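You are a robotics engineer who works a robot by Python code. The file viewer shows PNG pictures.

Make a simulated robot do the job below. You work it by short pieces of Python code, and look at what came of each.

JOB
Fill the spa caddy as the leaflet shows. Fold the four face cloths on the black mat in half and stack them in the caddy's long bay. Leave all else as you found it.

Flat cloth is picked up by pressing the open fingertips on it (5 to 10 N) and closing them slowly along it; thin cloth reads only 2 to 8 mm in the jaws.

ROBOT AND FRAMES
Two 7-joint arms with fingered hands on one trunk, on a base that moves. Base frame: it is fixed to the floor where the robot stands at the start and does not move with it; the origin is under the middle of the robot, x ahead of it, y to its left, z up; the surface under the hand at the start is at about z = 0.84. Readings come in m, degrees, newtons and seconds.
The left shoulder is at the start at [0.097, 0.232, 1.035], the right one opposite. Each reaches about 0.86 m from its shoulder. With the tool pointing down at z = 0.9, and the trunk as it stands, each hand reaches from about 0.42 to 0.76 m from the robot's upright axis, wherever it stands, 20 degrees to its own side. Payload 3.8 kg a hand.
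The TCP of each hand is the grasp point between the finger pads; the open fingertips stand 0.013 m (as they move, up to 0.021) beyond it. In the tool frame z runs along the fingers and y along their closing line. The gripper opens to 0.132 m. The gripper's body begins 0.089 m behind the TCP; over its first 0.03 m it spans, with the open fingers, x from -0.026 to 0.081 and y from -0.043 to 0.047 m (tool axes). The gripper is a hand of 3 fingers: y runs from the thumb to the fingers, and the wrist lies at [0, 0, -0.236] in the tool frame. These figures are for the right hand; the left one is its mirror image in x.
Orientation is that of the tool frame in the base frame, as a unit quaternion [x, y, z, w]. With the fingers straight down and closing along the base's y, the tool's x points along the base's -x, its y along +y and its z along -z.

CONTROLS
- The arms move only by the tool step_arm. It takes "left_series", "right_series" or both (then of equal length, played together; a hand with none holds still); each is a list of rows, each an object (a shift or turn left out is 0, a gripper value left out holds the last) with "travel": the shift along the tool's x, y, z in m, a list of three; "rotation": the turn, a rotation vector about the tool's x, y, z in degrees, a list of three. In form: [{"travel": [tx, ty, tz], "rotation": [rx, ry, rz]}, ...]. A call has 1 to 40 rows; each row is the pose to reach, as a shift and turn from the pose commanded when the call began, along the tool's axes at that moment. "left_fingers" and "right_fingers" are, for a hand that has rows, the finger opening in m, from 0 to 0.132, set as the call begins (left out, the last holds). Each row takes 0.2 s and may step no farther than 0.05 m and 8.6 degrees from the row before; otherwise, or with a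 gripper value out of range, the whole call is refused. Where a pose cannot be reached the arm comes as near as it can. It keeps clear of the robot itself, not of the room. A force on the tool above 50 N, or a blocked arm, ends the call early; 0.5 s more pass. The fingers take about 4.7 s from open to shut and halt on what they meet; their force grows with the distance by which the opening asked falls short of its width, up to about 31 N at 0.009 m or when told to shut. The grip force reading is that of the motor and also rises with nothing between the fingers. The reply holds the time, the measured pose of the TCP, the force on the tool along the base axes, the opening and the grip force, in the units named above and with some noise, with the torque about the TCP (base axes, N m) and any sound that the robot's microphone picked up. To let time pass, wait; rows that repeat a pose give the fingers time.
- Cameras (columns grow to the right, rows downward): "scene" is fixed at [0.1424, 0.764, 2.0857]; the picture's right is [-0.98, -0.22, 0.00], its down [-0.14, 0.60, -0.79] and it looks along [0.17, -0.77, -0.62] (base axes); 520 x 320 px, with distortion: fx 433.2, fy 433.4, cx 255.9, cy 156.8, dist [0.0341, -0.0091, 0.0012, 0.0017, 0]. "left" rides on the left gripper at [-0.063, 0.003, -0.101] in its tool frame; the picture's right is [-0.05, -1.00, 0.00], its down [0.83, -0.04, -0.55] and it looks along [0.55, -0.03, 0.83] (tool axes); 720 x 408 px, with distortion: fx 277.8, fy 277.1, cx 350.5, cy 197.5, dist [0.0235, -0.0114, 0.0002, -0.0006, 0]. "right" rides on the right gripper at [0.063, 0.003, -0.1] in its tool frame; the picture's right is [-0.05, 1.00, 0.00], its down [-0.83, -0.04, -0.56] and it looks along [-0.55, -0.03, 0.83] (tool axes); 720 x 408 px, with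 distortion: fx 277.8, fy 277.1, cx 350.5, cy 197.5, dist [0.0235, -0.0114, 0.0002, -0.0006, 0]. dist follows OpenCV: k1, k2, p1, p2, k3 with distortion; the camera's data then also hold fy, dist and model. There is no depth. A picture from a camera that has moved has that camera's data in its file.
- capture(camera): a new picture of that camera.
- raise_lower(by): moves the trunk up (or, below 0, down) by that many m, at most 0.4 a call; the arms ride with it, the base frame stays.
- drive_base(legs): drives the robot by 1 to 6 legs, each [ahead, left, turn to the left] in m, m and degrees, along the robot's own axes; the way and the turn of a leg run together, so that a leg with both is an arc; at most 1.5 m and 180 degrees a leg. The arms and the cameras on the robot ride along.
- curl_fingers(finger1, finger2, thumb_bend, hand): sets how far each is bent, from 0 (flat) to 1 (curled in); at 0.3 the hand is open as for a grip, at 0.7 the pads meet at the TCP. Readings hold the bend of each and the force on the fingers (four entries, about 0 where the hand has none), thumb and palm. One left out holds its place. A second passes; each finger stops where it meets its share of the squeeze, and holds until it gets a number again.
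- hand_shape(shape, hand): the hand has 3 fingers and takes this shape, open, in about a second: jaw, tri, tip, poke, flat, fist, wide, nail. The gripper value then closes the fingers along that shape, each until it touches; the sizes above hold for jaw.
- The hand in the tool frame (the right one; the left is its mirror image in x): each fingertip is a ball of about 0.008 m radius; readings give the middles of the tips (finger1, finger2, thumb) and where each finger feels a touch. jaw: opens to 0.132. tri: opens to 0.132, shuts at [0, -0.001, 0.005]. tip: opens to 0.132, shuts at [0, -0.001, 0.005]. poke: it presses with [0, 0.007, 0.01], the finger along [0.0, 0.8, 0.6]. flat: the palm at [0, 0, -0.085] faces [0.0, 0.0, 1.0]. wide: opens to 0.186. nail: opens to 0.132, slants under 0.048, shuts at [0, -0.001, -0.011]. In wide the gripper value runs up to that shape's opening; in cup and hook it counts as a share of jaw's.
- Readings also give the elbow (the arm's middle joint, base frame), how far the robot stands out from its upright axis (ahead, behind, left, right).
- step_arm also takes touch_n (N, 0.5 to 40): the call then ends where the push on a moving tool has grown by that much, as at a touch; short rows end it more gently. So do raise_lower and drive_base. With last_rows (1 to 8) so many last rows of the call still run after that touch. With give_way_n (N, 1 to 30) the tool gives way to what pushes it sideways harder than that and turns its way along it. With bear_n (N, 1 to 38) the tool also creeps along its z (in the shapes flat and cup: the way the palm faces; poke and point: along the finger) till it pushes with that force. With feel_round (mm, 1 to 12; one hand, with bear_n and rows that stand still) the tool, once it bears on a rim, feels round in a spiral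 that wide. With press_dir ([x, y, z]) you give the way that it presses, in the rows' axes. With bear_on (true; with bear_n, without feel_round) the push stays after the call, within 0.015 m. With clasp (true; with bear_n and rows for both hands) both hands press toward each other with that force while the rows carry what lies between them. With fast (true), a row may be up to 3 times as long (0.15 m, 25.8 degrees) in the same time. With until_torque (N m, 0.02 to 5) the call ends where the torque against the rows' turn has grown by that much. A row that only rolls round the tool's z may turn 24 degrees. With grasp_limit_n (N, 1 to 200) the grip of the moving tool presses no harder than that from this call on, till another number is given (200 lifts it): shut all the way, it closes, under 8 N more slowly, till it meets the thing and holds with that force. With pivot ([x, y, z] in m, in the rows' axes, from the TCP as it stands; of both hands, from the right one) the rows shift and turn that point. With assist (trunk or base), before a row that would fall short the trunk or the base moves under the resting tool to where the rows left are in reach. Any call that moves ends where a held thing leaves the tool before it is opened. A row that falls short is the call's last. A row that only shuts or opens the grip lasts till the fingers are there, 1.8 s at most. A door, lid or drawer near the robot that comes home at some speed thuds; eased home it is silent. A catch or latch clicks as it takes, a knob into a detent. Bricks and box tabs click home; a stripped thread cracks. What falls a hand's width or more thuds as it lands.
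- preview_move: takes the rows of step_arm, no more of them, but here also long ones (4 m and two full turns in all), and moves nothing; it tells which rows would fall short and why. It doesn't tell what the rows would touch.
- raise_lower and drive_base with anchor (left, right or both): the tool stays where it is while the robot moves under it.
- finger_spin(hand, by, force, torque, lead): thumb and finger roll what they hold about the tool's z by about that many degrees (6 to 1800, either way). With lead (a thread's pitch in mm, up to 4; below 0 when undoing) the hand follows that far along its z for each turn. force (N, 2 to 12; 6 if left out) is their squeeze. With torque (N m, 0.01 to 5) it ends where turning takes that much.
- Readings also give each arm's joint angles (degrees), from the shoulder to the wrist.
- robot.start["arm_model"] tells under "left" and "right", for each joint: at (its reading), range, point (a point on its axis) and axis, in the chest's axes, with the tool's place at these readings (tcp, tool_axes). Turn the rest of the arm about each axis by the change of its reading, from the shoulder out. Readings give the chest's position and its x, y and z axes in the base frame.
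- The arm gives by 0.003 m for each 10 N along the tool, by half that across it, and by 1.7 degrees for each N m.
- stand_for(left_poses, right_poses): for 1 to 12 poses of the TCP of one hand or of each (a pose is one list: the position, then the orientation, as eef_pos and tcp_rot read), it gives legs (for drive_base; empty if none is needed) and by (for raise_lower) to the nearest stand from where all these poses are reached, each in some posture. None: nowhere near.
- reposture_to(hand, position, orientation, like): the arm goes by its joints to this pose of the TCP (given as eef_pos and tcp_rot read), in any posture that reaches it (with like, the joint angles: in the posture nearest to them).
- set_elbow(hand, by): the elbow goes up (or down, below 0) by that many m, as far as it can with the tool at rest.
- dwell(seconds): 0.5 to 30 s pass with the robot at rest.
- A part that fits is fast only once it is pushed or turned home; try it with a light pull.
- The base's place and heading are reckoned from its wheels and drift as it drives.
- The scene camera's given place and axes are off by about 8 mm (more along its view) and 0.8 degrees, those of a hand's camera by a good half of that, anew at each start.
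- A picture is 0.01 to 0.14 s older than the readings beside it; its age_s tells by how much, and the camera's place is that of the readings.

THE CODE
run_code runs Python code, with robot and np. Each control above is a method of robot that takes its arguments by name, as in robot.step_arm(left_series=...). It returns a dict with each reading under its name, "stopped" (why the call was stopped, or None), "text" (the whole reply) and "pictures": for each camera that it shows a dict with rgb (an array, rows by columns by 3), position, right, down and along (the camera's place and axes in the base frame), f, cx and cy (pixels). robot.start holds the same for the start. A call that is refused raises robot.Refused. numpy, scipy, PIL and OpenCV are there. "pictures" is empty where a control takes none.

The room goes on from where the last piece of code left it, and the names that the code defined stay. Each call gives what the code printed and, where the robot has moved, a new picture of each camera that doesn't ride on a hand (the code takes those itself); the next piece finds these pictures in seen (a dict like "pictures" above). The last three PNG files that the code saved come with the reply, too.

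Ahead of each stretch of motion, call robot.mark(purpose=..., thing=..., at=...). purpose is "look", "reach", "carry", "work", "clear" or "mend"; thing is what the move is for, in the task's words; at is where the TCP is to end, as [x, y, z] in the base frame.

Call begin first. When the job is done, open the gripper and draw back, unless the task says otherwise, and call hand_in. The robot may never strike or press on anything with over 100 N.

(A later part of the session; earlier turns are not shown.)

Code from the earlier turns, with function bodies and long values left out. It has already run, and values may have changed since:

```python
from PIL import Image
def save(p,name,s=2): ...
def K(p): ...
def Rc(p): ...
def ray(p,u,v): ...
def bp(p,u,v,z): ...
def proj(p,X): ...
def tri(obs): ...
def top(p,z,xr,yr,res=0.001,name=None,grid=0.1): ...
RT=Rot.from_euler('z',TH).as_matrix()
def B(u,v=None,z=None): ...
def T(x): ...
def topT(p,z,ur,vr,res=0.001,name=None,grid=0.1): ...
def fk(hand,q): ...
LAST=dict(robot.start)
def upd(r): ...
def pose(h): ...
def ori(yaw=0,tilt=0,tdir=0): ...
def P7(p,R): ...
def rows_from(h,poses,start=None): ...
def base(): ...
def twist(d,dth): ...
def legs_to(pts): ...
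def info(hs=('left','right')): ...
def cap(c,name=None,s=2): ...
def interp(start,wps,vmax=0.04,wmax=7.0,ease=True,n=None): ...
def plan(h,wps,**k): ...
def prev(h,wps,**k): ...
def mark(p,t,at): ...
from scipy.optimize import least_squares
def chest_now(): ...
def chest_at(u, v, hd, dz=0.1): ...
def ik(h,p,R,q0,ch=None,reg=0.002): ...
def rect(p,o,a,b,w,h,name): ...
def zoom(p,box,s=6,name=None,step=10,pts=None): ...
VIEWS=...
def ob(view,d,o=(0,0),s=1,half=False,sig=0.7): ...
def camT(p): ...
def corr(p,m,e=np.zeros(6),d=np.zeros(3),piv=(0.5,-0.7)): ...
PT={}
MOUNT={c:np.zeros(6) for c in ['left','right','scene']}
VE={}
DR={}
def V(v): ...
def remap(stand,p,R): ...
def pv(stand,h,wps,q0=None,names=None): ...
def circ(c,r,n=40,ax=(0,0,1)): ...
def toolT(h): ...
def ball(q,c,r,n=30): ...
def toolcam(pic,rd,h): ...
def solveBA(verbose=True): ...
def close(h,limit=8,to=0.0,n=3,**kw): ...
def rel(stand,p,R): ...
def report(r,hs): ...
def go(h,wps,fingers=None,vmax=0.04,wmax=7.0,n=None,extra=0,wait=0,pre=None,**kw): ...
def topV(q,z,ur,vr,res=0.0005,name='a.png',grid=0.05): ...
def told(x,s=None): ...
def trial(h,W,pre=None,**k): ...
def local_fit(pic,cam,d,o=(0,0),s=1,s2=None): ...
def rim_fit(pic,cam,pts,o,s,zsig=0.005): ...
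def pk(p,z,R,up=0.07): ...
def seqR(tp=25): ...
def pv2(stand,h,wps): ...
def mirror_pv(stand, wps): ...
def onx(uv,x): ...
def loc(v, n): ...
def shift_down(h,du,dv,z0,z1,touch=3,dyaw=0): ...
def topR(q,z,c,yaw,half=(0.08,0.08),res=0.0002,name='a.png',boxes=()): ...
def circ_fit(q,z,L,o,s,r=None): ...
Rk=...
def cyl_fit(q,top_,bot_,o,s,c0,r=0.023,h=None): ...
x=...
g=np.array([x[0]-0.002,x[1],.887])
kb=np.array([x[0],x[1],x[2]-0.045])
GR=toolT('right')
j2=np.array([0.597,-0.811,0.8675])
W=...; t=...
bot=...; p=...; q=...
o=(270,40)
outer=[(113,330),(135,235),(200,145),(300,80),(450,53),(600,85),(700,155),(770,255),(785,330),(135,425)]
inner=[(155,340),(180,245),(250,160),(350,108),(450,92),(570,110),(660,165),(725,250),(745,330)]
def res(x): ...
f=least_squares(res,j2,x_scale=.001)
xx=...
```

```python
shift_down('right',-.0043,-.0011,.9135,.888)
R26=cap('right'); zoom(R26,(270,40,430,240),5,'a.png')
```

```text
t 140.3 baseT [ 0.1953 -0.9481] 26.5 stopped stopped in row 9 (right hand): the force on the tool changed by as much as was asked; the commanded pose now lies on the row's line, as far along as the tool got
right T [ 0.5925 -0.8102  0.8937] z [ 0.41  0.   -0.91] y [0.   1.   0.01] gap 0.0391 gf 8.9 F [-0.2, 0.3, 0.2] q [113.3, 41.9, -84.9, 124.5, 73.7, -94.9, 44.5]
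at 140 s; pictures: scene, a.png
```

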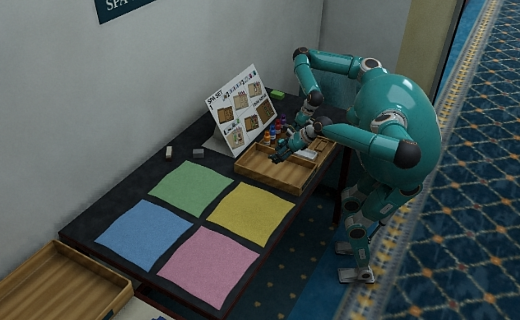

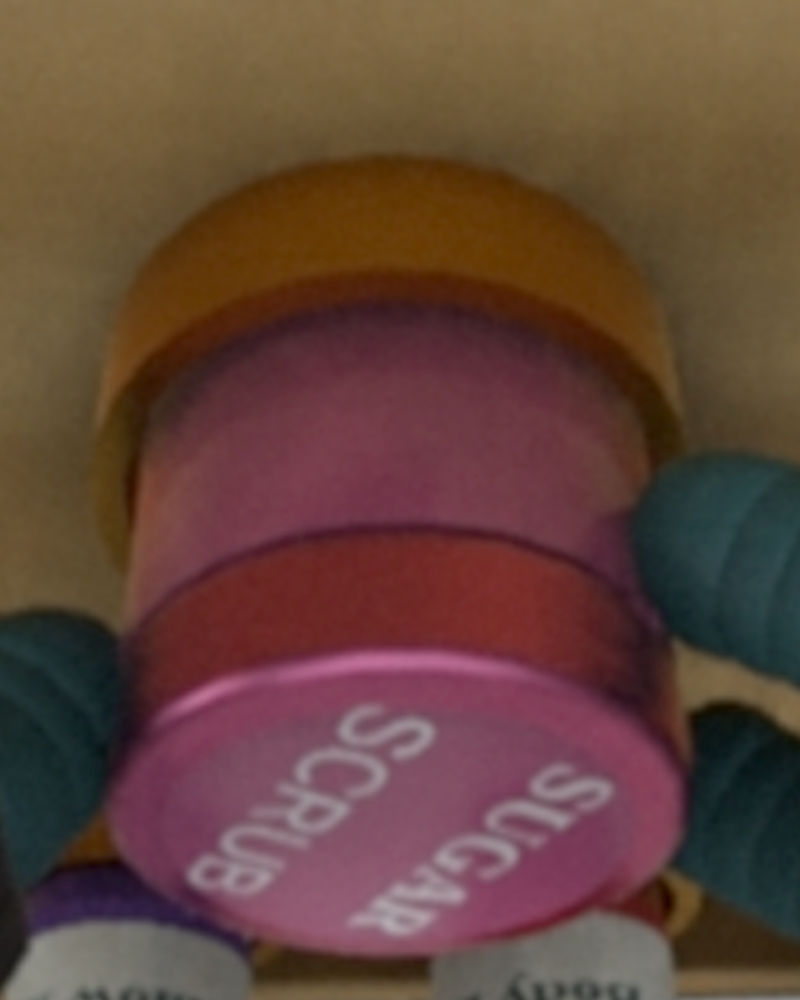

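```python
p,R=toolT('right'); sc=np.mean([loc('R19','soap'+k) for k in 'ABCD'],0); print(sc)
Rs=ori(-1.5)
W=[((.61,-.86,.99),ori(0,12,0)),((.70,-1.0,.99),ori(0,3,0)),((sc[0]-.02,sc[1],.965),Rs),((sc[0],sc[1],.94),Rs),((sc[0],sc[1],.915),Rs)]
mark('reach','green soap',(sc[0],sc[1],.87))
go('right',W,pre=[(p+[-.008,0,.06],Rk)],fingers=0.062,wait=2,vmax=0.038)
R27=cap('right'); zoom(R27,(0,0,720,408),2,'right.png')
q=corr(R27,MOUNT['right']); topR(q,sc[2],sc,-1.5,(0.06,0.05),res=0.000125,boxes=[(0.075,0.045)])
```

```text
[ 0.8496 -1.1381  0.8726]
t 146.0 baseT [ 0.1953 -0.9482] 26.5 stopped None
right T [ 0.8498 -1.1382  0.9164] z [ 0. -0. -1.] y [ 0.03  1.   -0.  ] gap 0.0613 gf 0.1 F [-0.7, -0.1, 0.4] q [92.3, 92.3, -73.9, 87.9, 100.7, -83.6, -44.7]
at 146 s; pictures: scene, right.png, a.png
```

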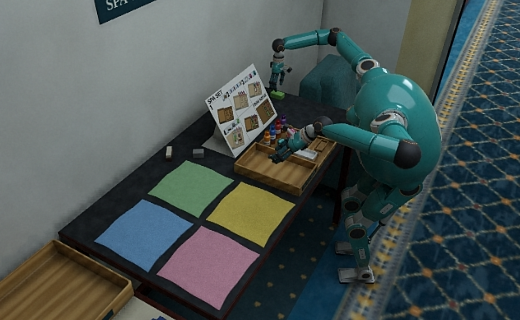

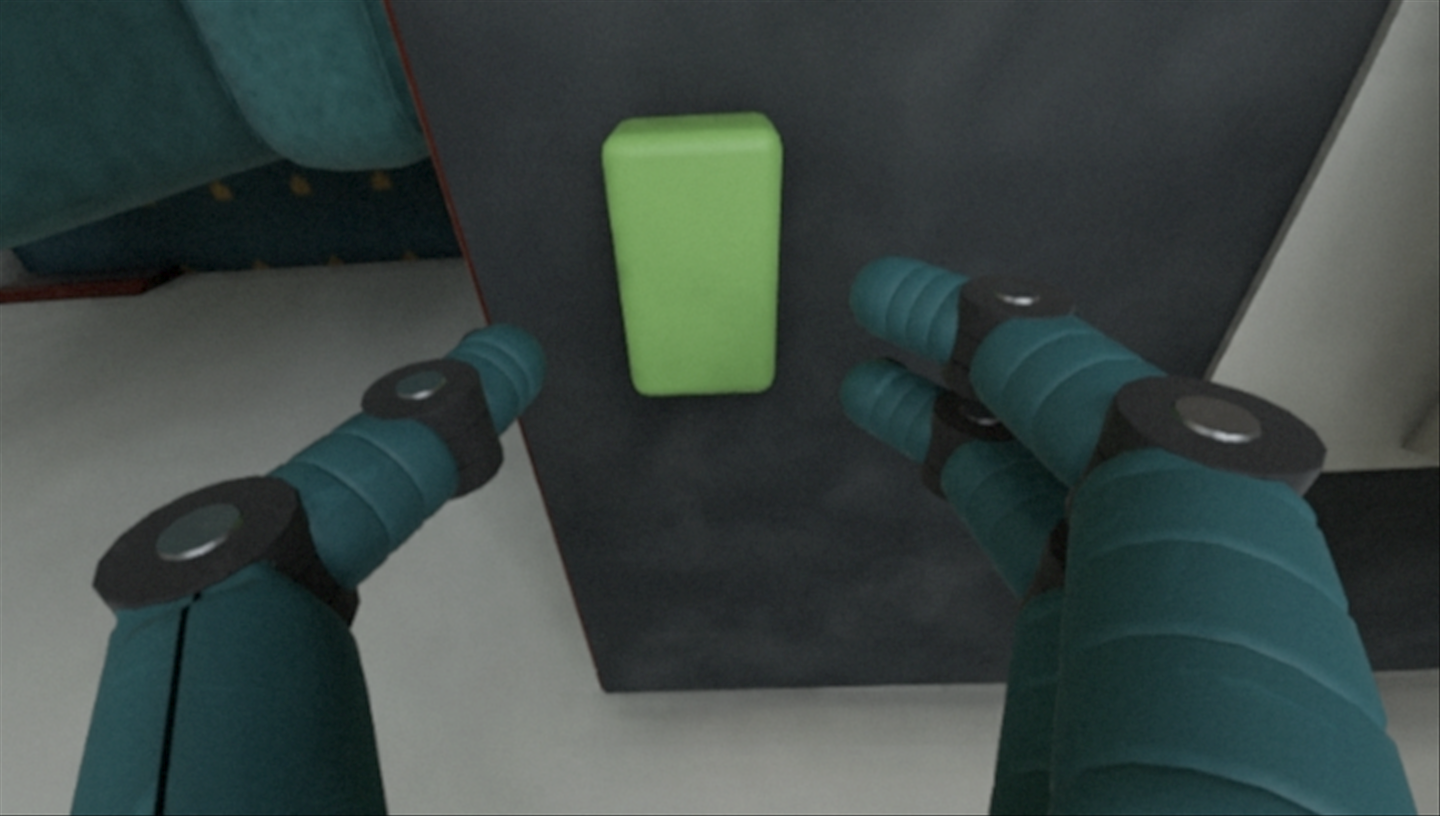

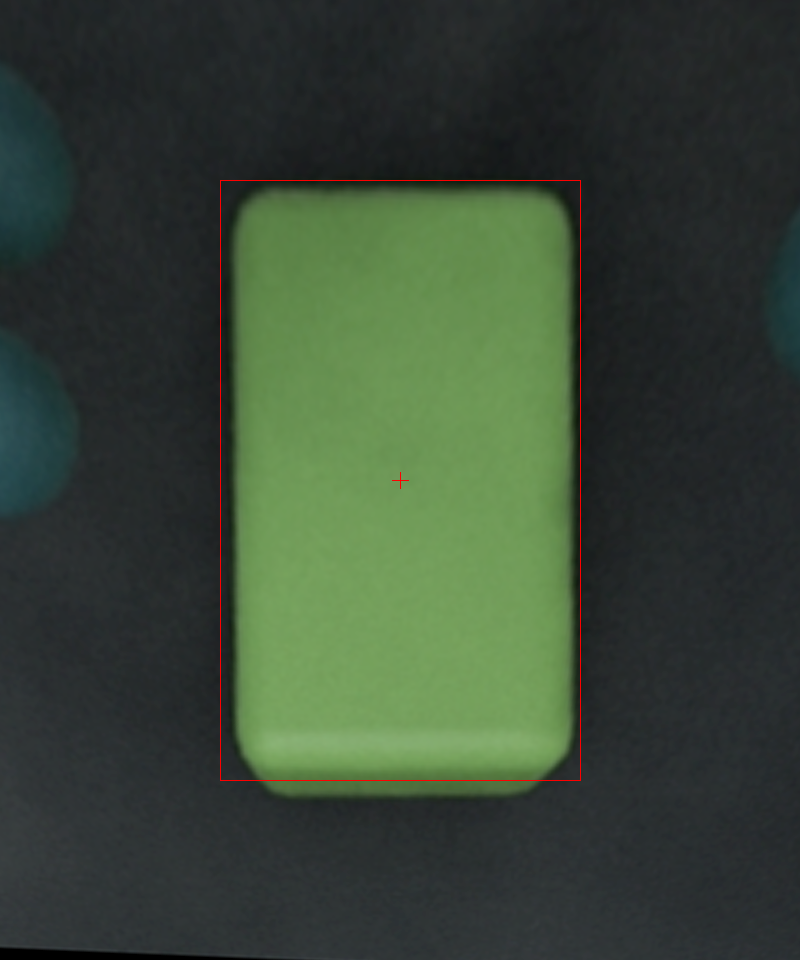

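```python
g=np.array([sc[0],sc[1],.870])
go('right',[(g,Rs)],fingers=0.056,vmax=0.016)
close('right',7,n=1); print(LAST.get('right_touch')); GR=toolT('right')
dd=np.array([.485,-.7195])
W=[((.84,-1.135,.93),Rs),((.66,-1.02,.955),ori(-1)),((.52,-.84,.955),ori(0)),((dd[0],dd[1]-.004,.94),ori(0)),((*dd,.908),ori(0))]
t=trial('right',W+[((*dd,.88),ori(0))],vmax=0.035); print(t)
if 'short' not in t:
    mark('carry','green soap',(*dd,.886))
    go('right',W,vmax=0.035)
    R28=cap('right'); zoom(R28,(0,0,720,408),2,'right.png')
    q=corr(R28,MOUNT['right']); p,R=toolT('right')
    I1=topR(q,0.875,p,0,(0.07,0.045),res=0.00015,name=None,boxes=[(0.099,0.057)]); I2=topR(q,p[2]+0.002,p,0,(0.07,0.045),res=0.00015,name=None,boxes=[(0.073,0.0425)])
    Image.fromarray(np.hstack([np.array(I1),np.array(I2)])).save('a.png')
```

```text
t 147.5 baseT [ 0.1953 -0.9482] 26.5 stopped None
right T [ 0.8493 -1.1383  0.8693] z [ 0. -0. -1.] y [ 0.03  1.   -0.  ] gap 0.0552 gf 0.0 F [-0.2, 0.0, 0.3] q [87.3, 90.7, -74.9, 88.1, 99.1, -77.6, -44.2]
t 148.8 baseT [ 0.1953 -0.9482] 26.5 stopped None
right T [ 0.8494 -1.1384  0.8696] z [ 0. -0. -1.] y [ 0.03  1.   -0.  ] gap 0.0376 gf 6.7 F [-0.2, 0.0, 0.2] q [87.3, 90.7, -74.9, 88.1, 99.1, -77.6, -44.2]
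   tips [[0.0114, 0.027, 0.0056], [-0.012, 0.028, 0.0058], [0.0, -0.0278, 0.0039]] [3.3, 3.6, 0.1, 0.0, 6.9, 0.0]
[[0.0117, 0.021, 0.005], [-0.0106, 0.0211, 0.0063], [0.0001, -0.0208, 0.0043]]
every row is in reach
t 153.5 baseT [ 0.1953 -0.9482] 26.5 stopped None
right T [ 0.4851 -0.719   0.9097] z [-0. -0. -1.] y [-0.  1. -0.] gap 0.0378 gf 6.6 F [-1.1, 0.1, -0.9] q [115.5, 28.1, -78.1, 105.0, 95.5, -85.2, 37.9]
at 153 s; pictures: scene, right.png, a.png
```

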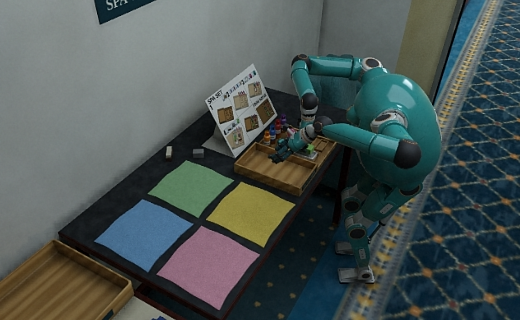

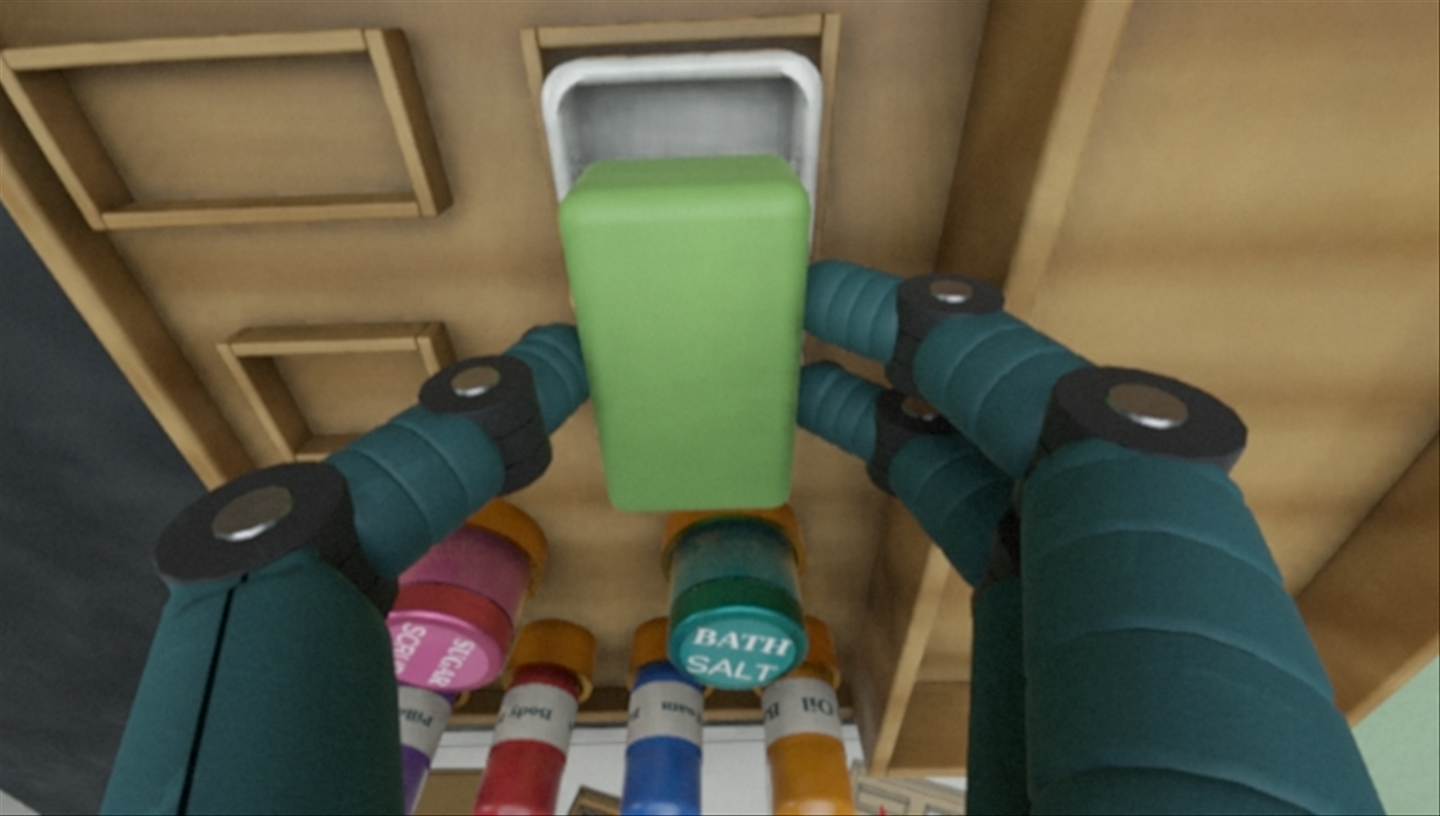

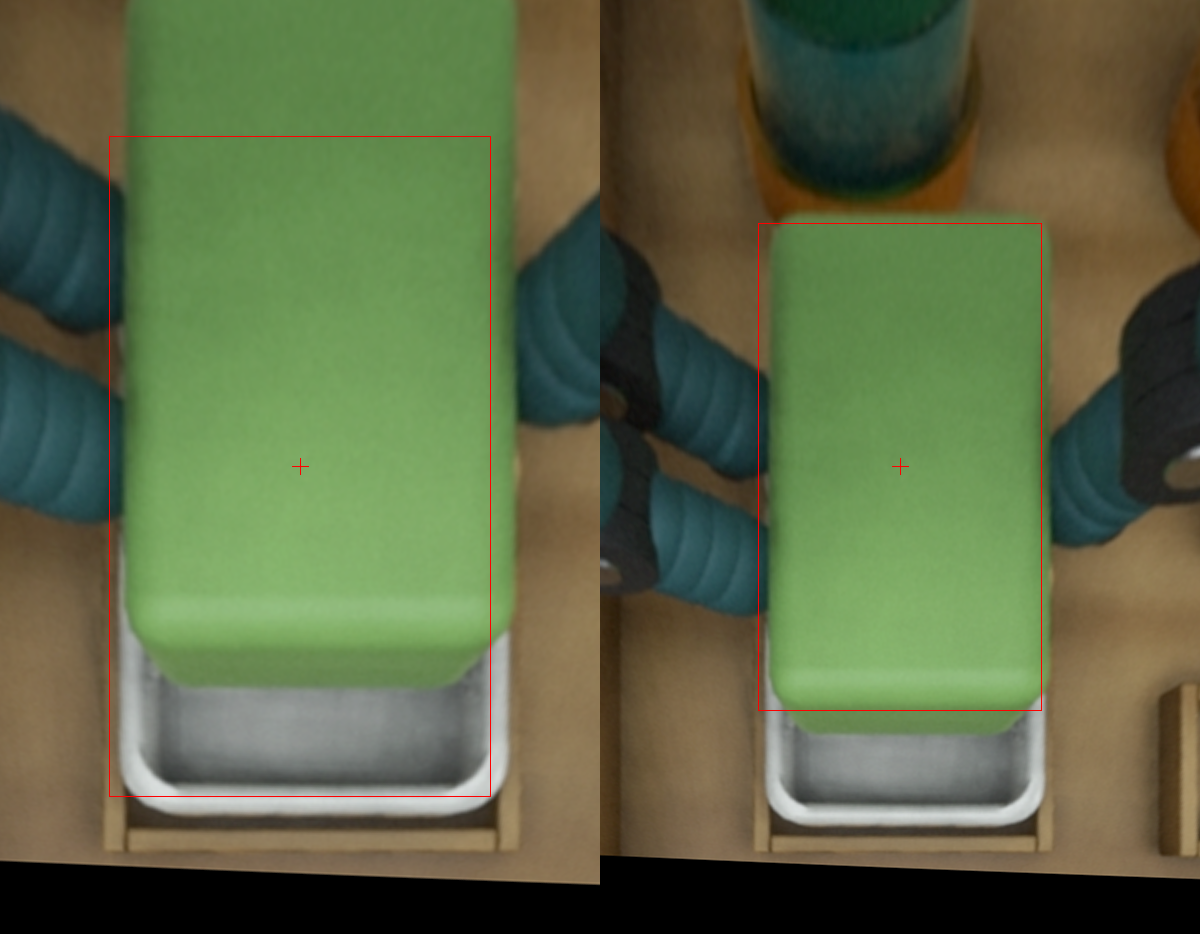

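```python
shift_down('right',-.004,-.0007,.904,.878)
R29=cap('right'); zoom(R29,(200,0,520,270),4,'a.png'); print(LAST.get('right_touch'))
```

```text
t 155.4 baseT [ 0.1953 -0.9482] 26.5 stopped stopped in row 7 (right hand): the force on the tool changed by as much as was asked; the commanded pose now lies on the row's line, as far along as the tool got
right T [ 0.4813 -0.7195  0.8906] z [-0. -0. -1.] y [-0.  1. -0.] gap 0.038 gf 7.3 F [-0.6, 0.5, 0.9] q [113.8, 27.3, -79.4, 105.5, 93.3, -83.9, 38.8]
[[0.0124, 0.0198, 0.005], [-0.0119, 0.022, 0.0072], [0.0, -0.0216, 0.0045]]
at 155 s; pictures: scene, a.png
```

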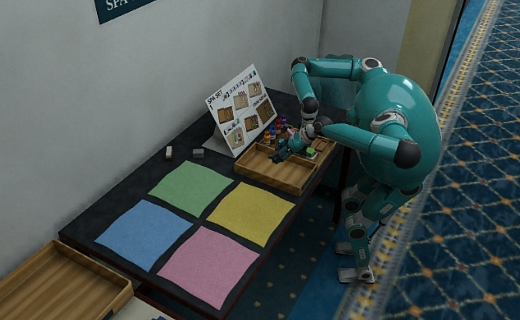

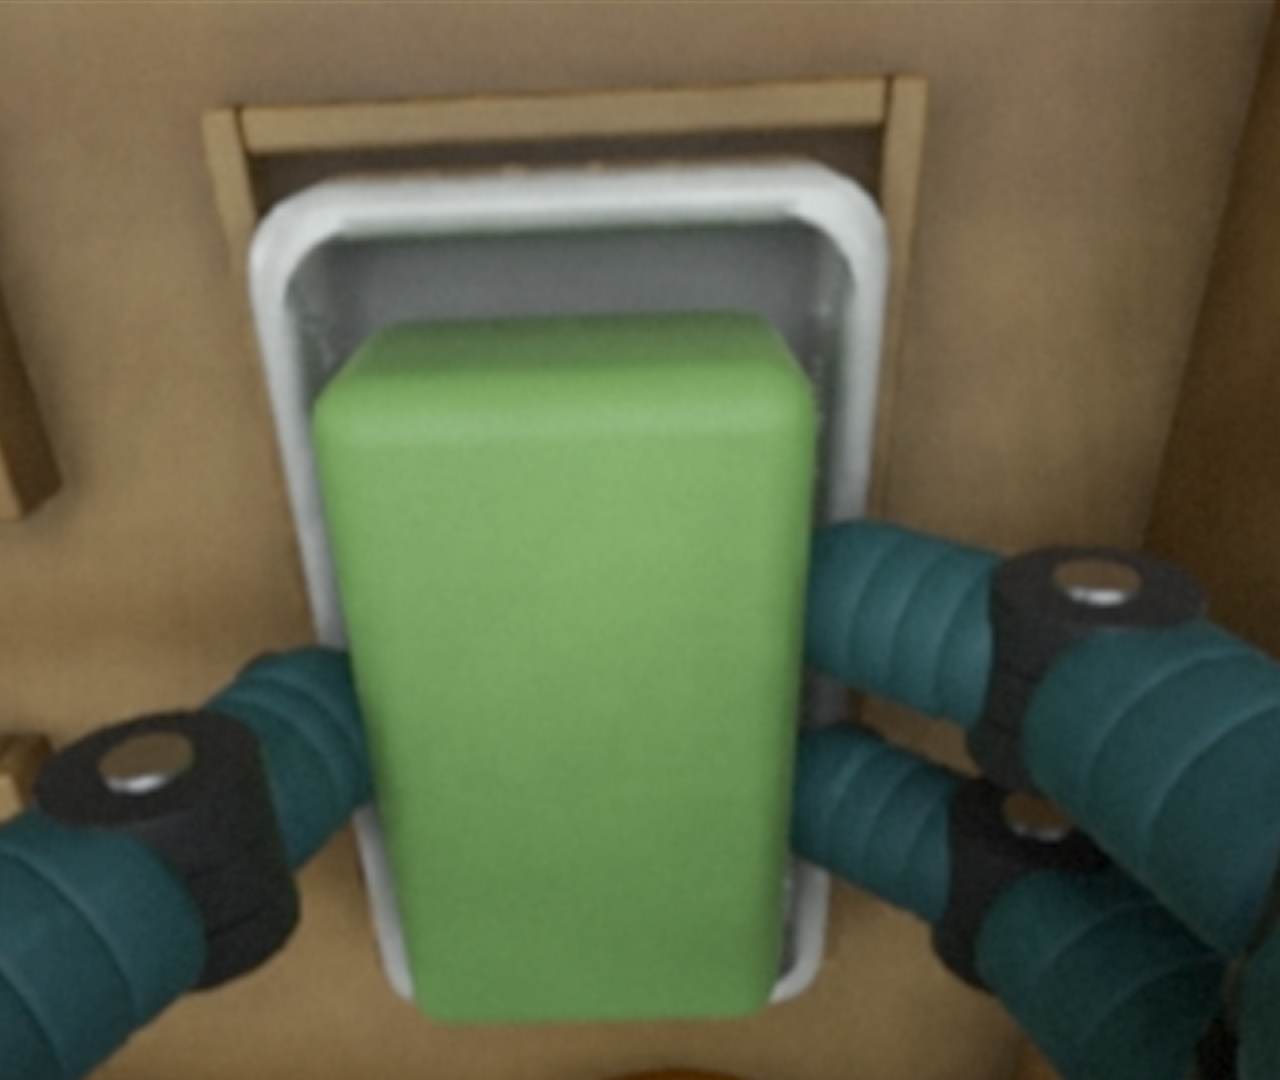

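```python
p,R=toolT('right')
mark('clear','green soap',(.68,-1.04,1.04))
go('right',[((.55,-.84,1.01),ori(5)),((.68,-1.04,1.04),ori(15))],pre=[(p+[0,0,.06],RT@R)],fingers=0.054,wait=3,vmax=0.04)
def seqL(tb,tp_=0):
    Rp=ori(-57,tp_,-57); Rp2=ori(-90,tp_,-90); Rb1=ori(-54,tb,-54); Rb2=ori(-90,tb,-90)
    return [((.918,-.472,.94),Rp),((.918,-.472,.868),Rp),((.90,-.45,.98),Rp),((.72,-.48,1.0),ori(-70)),((.526,-.82,.97),Rp2),((.526,-.82,.878),Rp2),((.526,-.82,.97),Rp2),((.72,-.48,1.0),ori(-70)),((1.0,-.38,.94),Rb1),((1.032,-.395,.868),Rb1),((.98,-.38,.96),Rb1),((.70,-.48,1.0),ori(-70,tb,-70)),((.449,-.82,.96),Rb2),((.449,-.82,.878),Rb2)]
for st_ in [(0.17,-0.47,-45),(0.18,-0.47,-40),(0.18,-0.5,-35),(0.17,-0.44,-55)]:
    for tb in (10,18,26): print(st_,tb,pv2(st_,'left',seqL(tb))[:130])
```

```text
t 160.7 baseT [ 0.1953 -0.9481] 26.5 stopped None
right T [ 0.6794 -1.0411  1.0404] z [ 0.  0. -1.] y [-0.26  0.97  0.  ] gap 0.0536 gf 0.1 F [-0.3, 0.3, 0.4] q [103.2, 94.9, -57.9, 120.6, 112.3, -99.4, -24.6]
(0.17, -0.47, -45) 10 every row is in reach
(0.17, -0.47, -45) 18 every row is in reach
(0.17, -0.47, -45) 26 every row is in reach
(0.18, -0.47, -40) 10 every row is in reach
(0.18, -0.47, -40) 18 every row is in reach
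(0.18, -0.47, -40) 26 every row is in reach
(0.18, -0.5, -35) 10 left hand would fall short: row 10 (row 10: the arm is stretched; short by 0.028 m and 0.0 degrees; another posture of the arm rea
(0.18, -0.5, -35) 18 every row is in reach
(0.18, -0.5, -35) 26 every row is in reach
(0.17, -0.44, -55) 10 every row is in reach
(0.17, -0.44, -55) 18 every row is in reach
(0.17, -0.44, -55) 26 every row is in reach
at 161 s; pictures: scene
```

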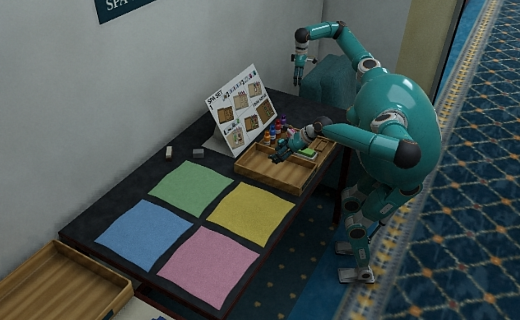

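```python
SL2=(0.17,-0.47,-45)
mark('reach','pumice stone',(.764,-.584,1.06))
lg=legs_to([SL2]); print(lg)
r=upd(robot.drive_base(legs=lg)); report(r,['left','right'])
L13=cap('left'); zoom(L13,(0,0,720,408),2,'left.png')
```

```text
[[-0.10875160291687776, 0.49962723845657275, -71.5]]
t 165.6 baseT [ 0.1699 -0.4658] -45.3 stopped None
left T [ 0.7609 -0.5822  1.0596] z [ 0.35 -0.61 -0.71] y [ 0.87  0.5  -0.  ] gap 0.0473 gf 0.2 F [-0.1, 0.7, -0.6] q [86.6, 117.1, -57.0, 129.4, -90.6, 44.5, -57.1]
right T [ 0.2329 -0.9578  1.0399] z [ 0. -0. -1.] y [ 0.84  0.55 -0.  ] gap 0.0536 gf 0.1 F [-0.2, 0.6, 0.2] q [103.2, 94.8, -58.0, 120.6, 112.2, -99.4, -24.4]
    cut short: leg 1
at 166 s; pictures: scene, left.png
```

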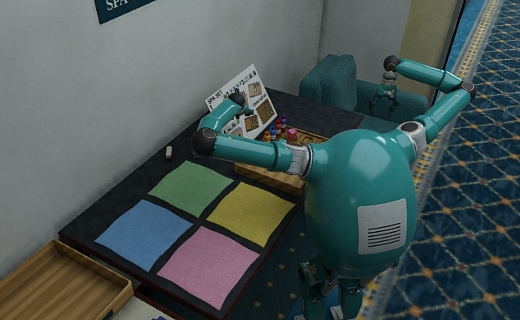

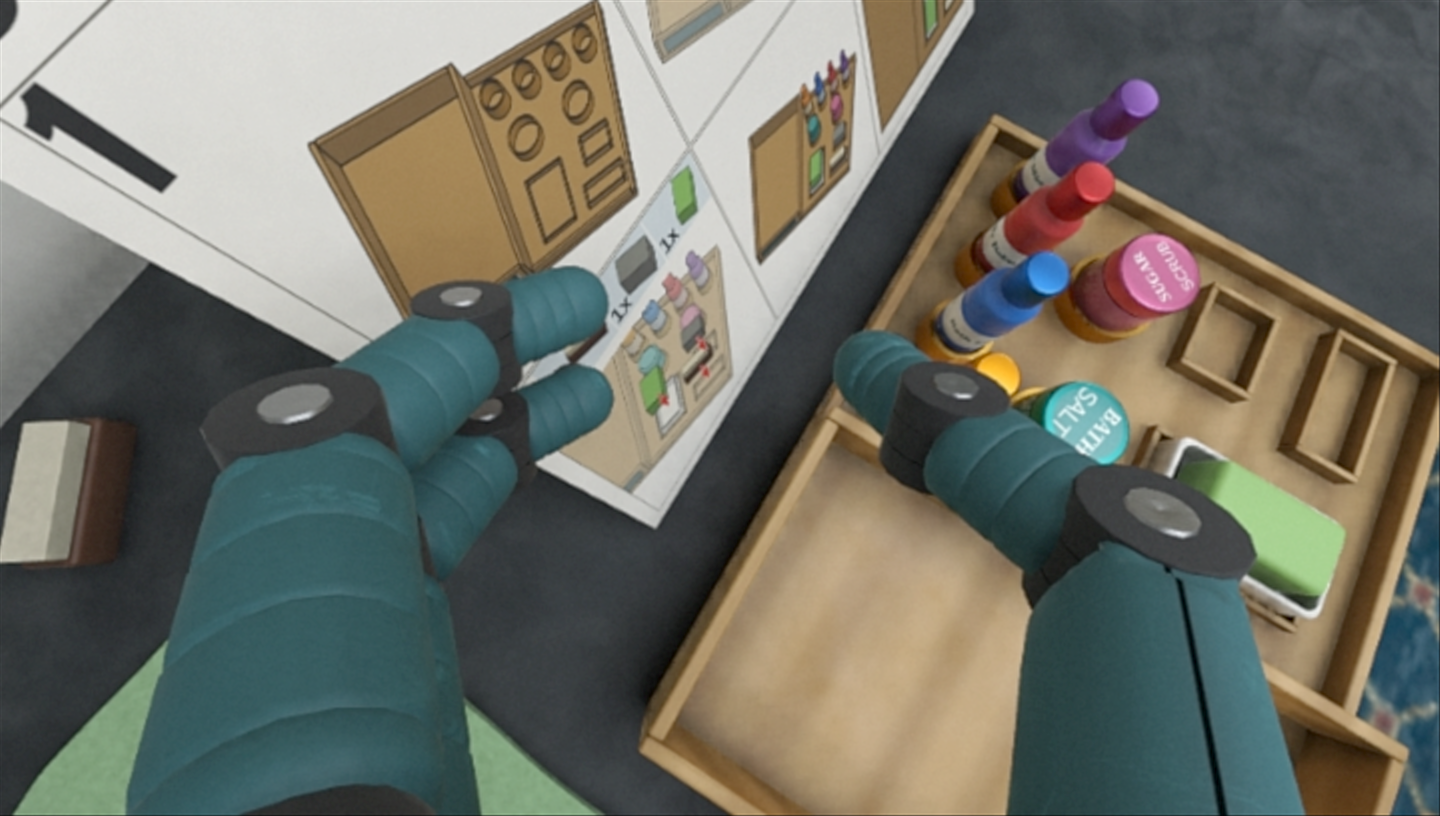

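```python
VIEWS['L13']=(L13,'left',4)
ob('L13',dict(lBL=(656,528),cRL=(640,745),cRR=(995,115),pFR=(1217,284),pNR=(1279,318),pNL=(1246,400),bFR=(1338,328),brNR=(1396,361),bNL=(1353,481),divF=(1408,752)),s=2,sig=0.9)
solveBA(False); STAND=4; print(DR[4],VE['L13'],PT['lBL'],PT['gNR'],MOUNT['left'])
dz=0.8445-PT['lBL'][2]
pm=told([0.918,-0.472,0.871]); Rp=ori(-57,15,-57); zp=T(Rp[:,2]); g=pm+[0,0,-0.003]
mark('reach','pumice stone',g)
go('left',[((.775,-.45,1.04),ori(-58,32,-58)),((.89,-.42,.995),Rp),(g-0.075*zp,Rp),(g-0.052*zp,Rp)],fingers=0.066,vmax=0.03)
L14=cap('left'); zoom(L14,(0,0,720,408),2,'left.png')
q=corr(L14,MOUNT['left']); topR(q,0.871,pm,-57,(0.05,0.05),res=0.000125,boxes=[(0.034,0.048)]); print(pm)
```

```text
[-0.0019  0.0002 -0.0019] [ 0.0001 -0.0004 -0.0022  0.0002 -0.0001  0.0001] [ 0.7586 -0.5423  0.8474] [ 0.6794 -0.4077  0.8474] [-0.0066  0.0027  0.0008  0.01    0.004  -0.0014]
t 168.9 baseT [ 0.17   -0.4656] -45.3 stopped None
left T [ 0.9119 -0.4602  0.9175] z [ 0.14 -0.22 -0.97] y [ 0.84  0.54 -0.  ] gap 0.0653 gf 0.1 F [-0.5, 0.1, -0.2] q [76.5, 100.7, -63.3, 85.5, -74.9, 66.3, -97.2]
[ 0.9195 -0.4714  0.871 ]
at 169 s; pictures: scene, left.png, a.png
```

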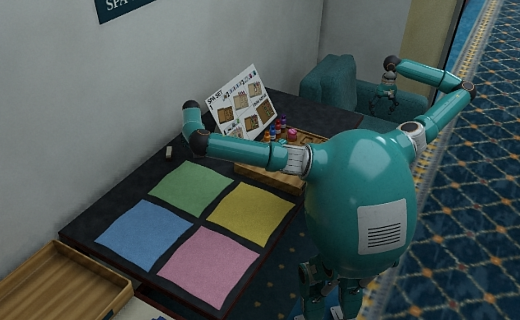

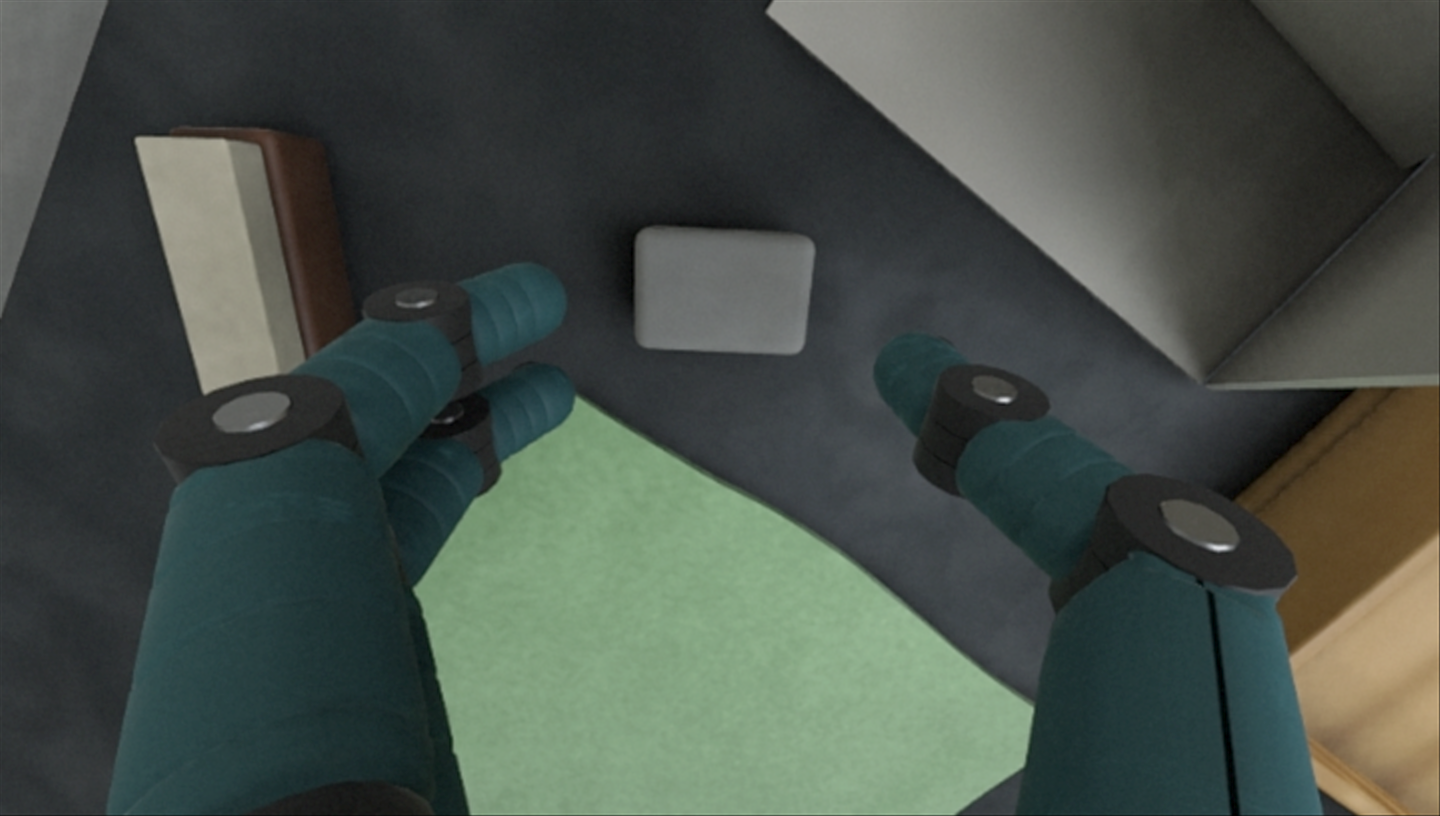

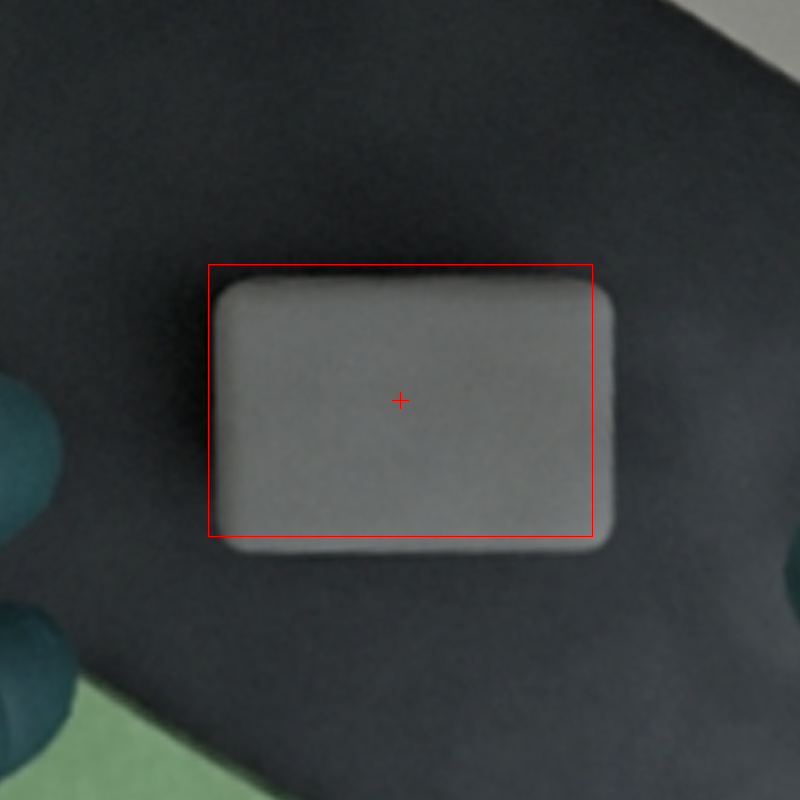

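```python
e1=np.array([np.cos(np.radians(-57)),np.sin(np.radians(-57)),0]); e2=np.array([-e1[1],e1[0],0])
pc=pm-0.0017*e1-0.0018*e2; g=np.array([pc[0],pc[1],.8685])-0.0012*e1
go('left',[(g,Rp)],fingers=0.061,vmax=0.016)
close('left',8,n=1); print(LAST.get('left_touch')); GR=toolT('left'); L15=cap('left')
pf=np.mean([loc('L13',n) for n in ['pFL','pFR','pNL','pNR']],0); print(pf)
Rq=ori(0,15,0)
W=[((.905,-.43,.945),Rp),((.78,-.42,.985),ori(-45,15,-45)),((.60,-.60,.99),ori(-22,15,-22)),((.525,-.78,.97),ori(-3,15,-3)),((pf[0]-.0012,pf[1],.945),Rq),((pf[0]-.0012,pf[1],.897),Rq)]
t=trial('left',W+[((pf[0],pf[1],.875),Rq)],pre=[(g-0.025*zp,Rp)],vmax=0.035); print(t)
if 'short' not in t:
    mark('carry','pumice stone',(pf[0],pf[1],.877))
    go('left',W,pre=[(g-0.025*zp,Rp)],vmax=0.035)
    L16=cap('left'); zoom(L16,(0,0,720,408),2,'left.png')
    q=corr(L16,MOUNT['left']); p,R=toolT('left')
    I1=topR(q,pf[2],p,0,(0.05,0.04),res=0.000125,name=None,boxes=[(0.044,0.06)]); I2=topR(q,p[2]+0.003,p,0,(0.05,0.04),res=0.000125,name=None,boxes=[(0.035,0.05)])
    Image.fromarray(np.hstack([np.array(I1),np.array(I2)])).save('a.png')
```

```text
t 170.2 baseT [ 0.17   -0.4656] -45.3 stopped None
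left T [ 0.9171 -0.4702  0.8684] z [ 0.14 -0.22 -0.97] y [ 0.84  0.55 -0.  ] gap 0.0613 gf 0.1 F [-0.4, 0.2, -0.2] q [76.7, 96.8, -69.5, 83.5, -75.9, 59.9, -97.1]
t 171.6 baseT [ 0.17   -0.4656] -45.3 stopped None
left T [ 0.9169 -0.4698  0.869 ] z [ 0.14 -0.22 -0.97] y [ 0.84  0.54 -0.  ] gap 0.0464 gf 7.9 F [-0.5, 0.2, -0.2] q [76.7, 96.9, -69.5, 83.6, -75.9, 59.9, -97.1]
   tips [[-0.0112, 0.0311, 0.0047], [0.012, 0.0307, 0.0046], [0.0008, -0.032, 0.0043]] [3.6, 3.6, 0.0, 0.1, 7.2, 0.0]
[[-0.0122, 0.0247, 0.0053], [0.011, 0.0253, 0.0053], [0.0002, -0.0248, 0.0043]]
[ 0.5275 -0.8204  0.8603]
every row is in reach
t 177.2 baseT [ 0.17   -0.4656] -45.3 stopped None
left T [ 0.5263 -0.8206  0.8956] z [ 0.26  0.   -0.97] y [0. 1. 0.] gap 0.0458 gf 8.1 F [-0.1, -0.1, -0.4] q [111.6, 32.0, -80.2, 91.2, -97.8, 93.5, 38.2]
at 177 s; pictures: scene, left.png, a.png
```

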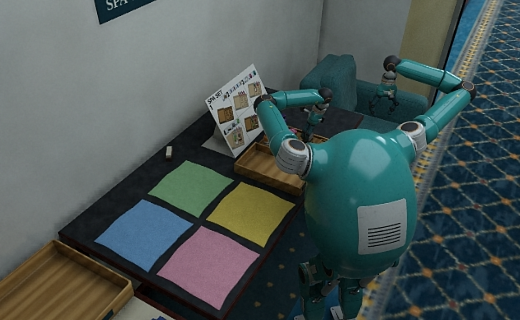

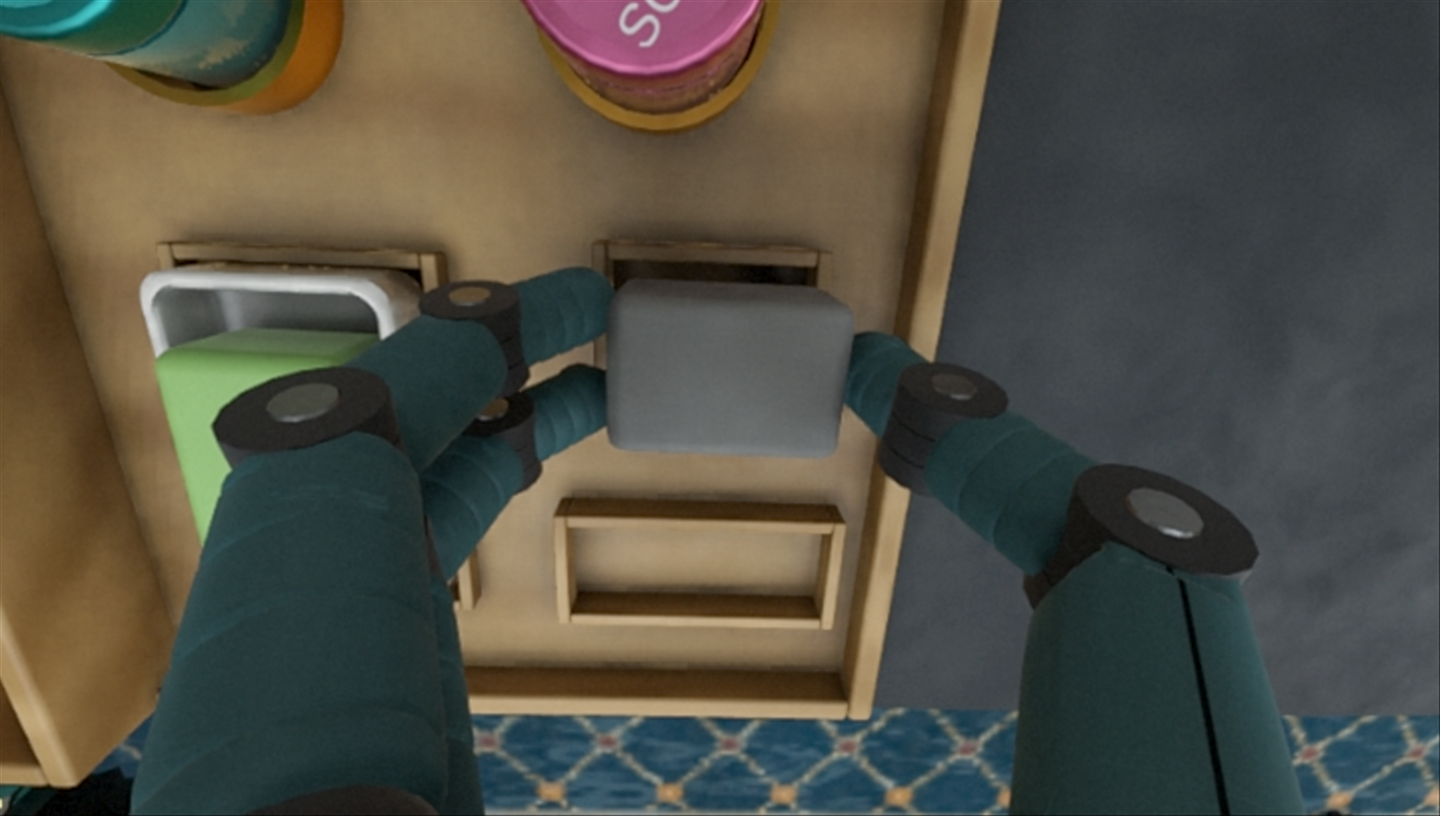

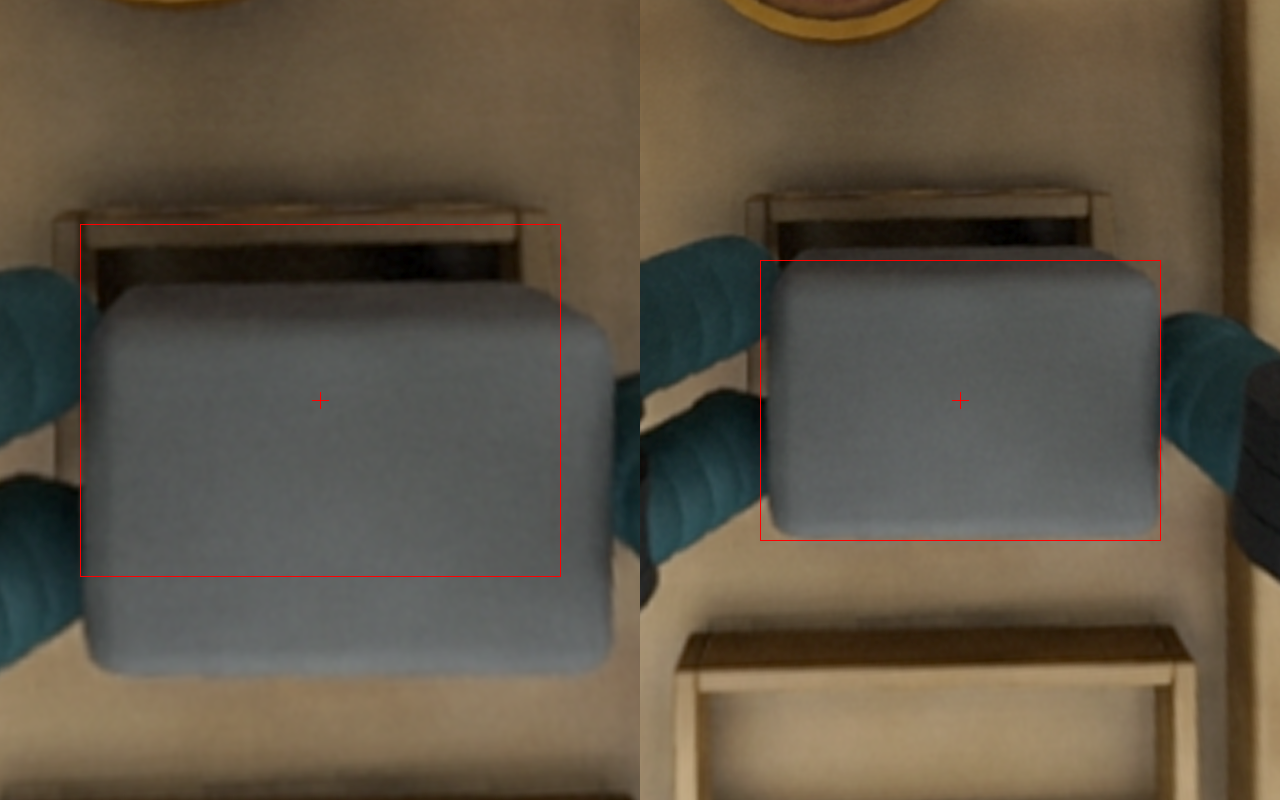

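```python
VIEWS['L16']=(L16,'left',4)
ob('L16',dict(pFL=(592,243),pFR=(833,253),bFL=(555,515),bFR=(846,522),bNL=(558,624),brNR=(833,630),dfFL=(156,245),dfFR=(445,255),dfNR=(473,609),cFR=(869,720)),s=2,sig=0.6)
VIEWS['R28']=(R28,'right',3)
ob('R28',dict(dfNR=(520,29),dfNL=(840,14),bNL=(383,28),bFL=(437,216),bFR=(93,230),pNR=(217,345),pNL=(430,336)),s=2,sig=0.6)
solveBA(False)
for n in ['pFL','pFR','pNL','pNR','bFL','bFR','bNL','brNR']: print(n,loc('L16',n))
pf=np.mean([loc('L16',n) for n in ['pFL','pFR','pNL','pNR']],0); print(pf,p)
q=corr(L16,MOUNT['left'])
I1=topR(q,pf[2],pf,0,(0.04,0.04),res=0.000125,name=None,boxes=[(0.044,0.06),(0.038,0.054)]); I2=topR(q,p[2]+0.0015,p,0,(0.04,0.04),res=0.000125,name=None,boxes=[(0.035,0.05)]); I3=topR(q,p[2]-0.0215,p,0,(0.04,0.04),res=0.000125,name=None,boxes=[(0.035,0.05)])
Image.fromarray(np.hstack([np.array(I1),np.array(I2),np.array(I3)])).save('a.png')
```

```text
pFL [ 0.5492 -0.7882  0.8612]
pFR [ 0.5495 -0.8488  0.8615]
pNL [ 0.5045 -0.7892  0.861 ]
pNR [ 0.5052 -0.8492  0.8612]
bFL [ 0.4709 -0.7765  0.8616]
bFR [ 0.4718 -0.8626  0.8618]
bNL [ 0.4325 -0.7764  0.8621]
brNR [ 0.4322 -0.8639  0.8611]
[ 0.5271 -0.8188  0.8612] [ 0.5263 -0.8206  0.8956]
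at 177 s; pictures: a.png
```

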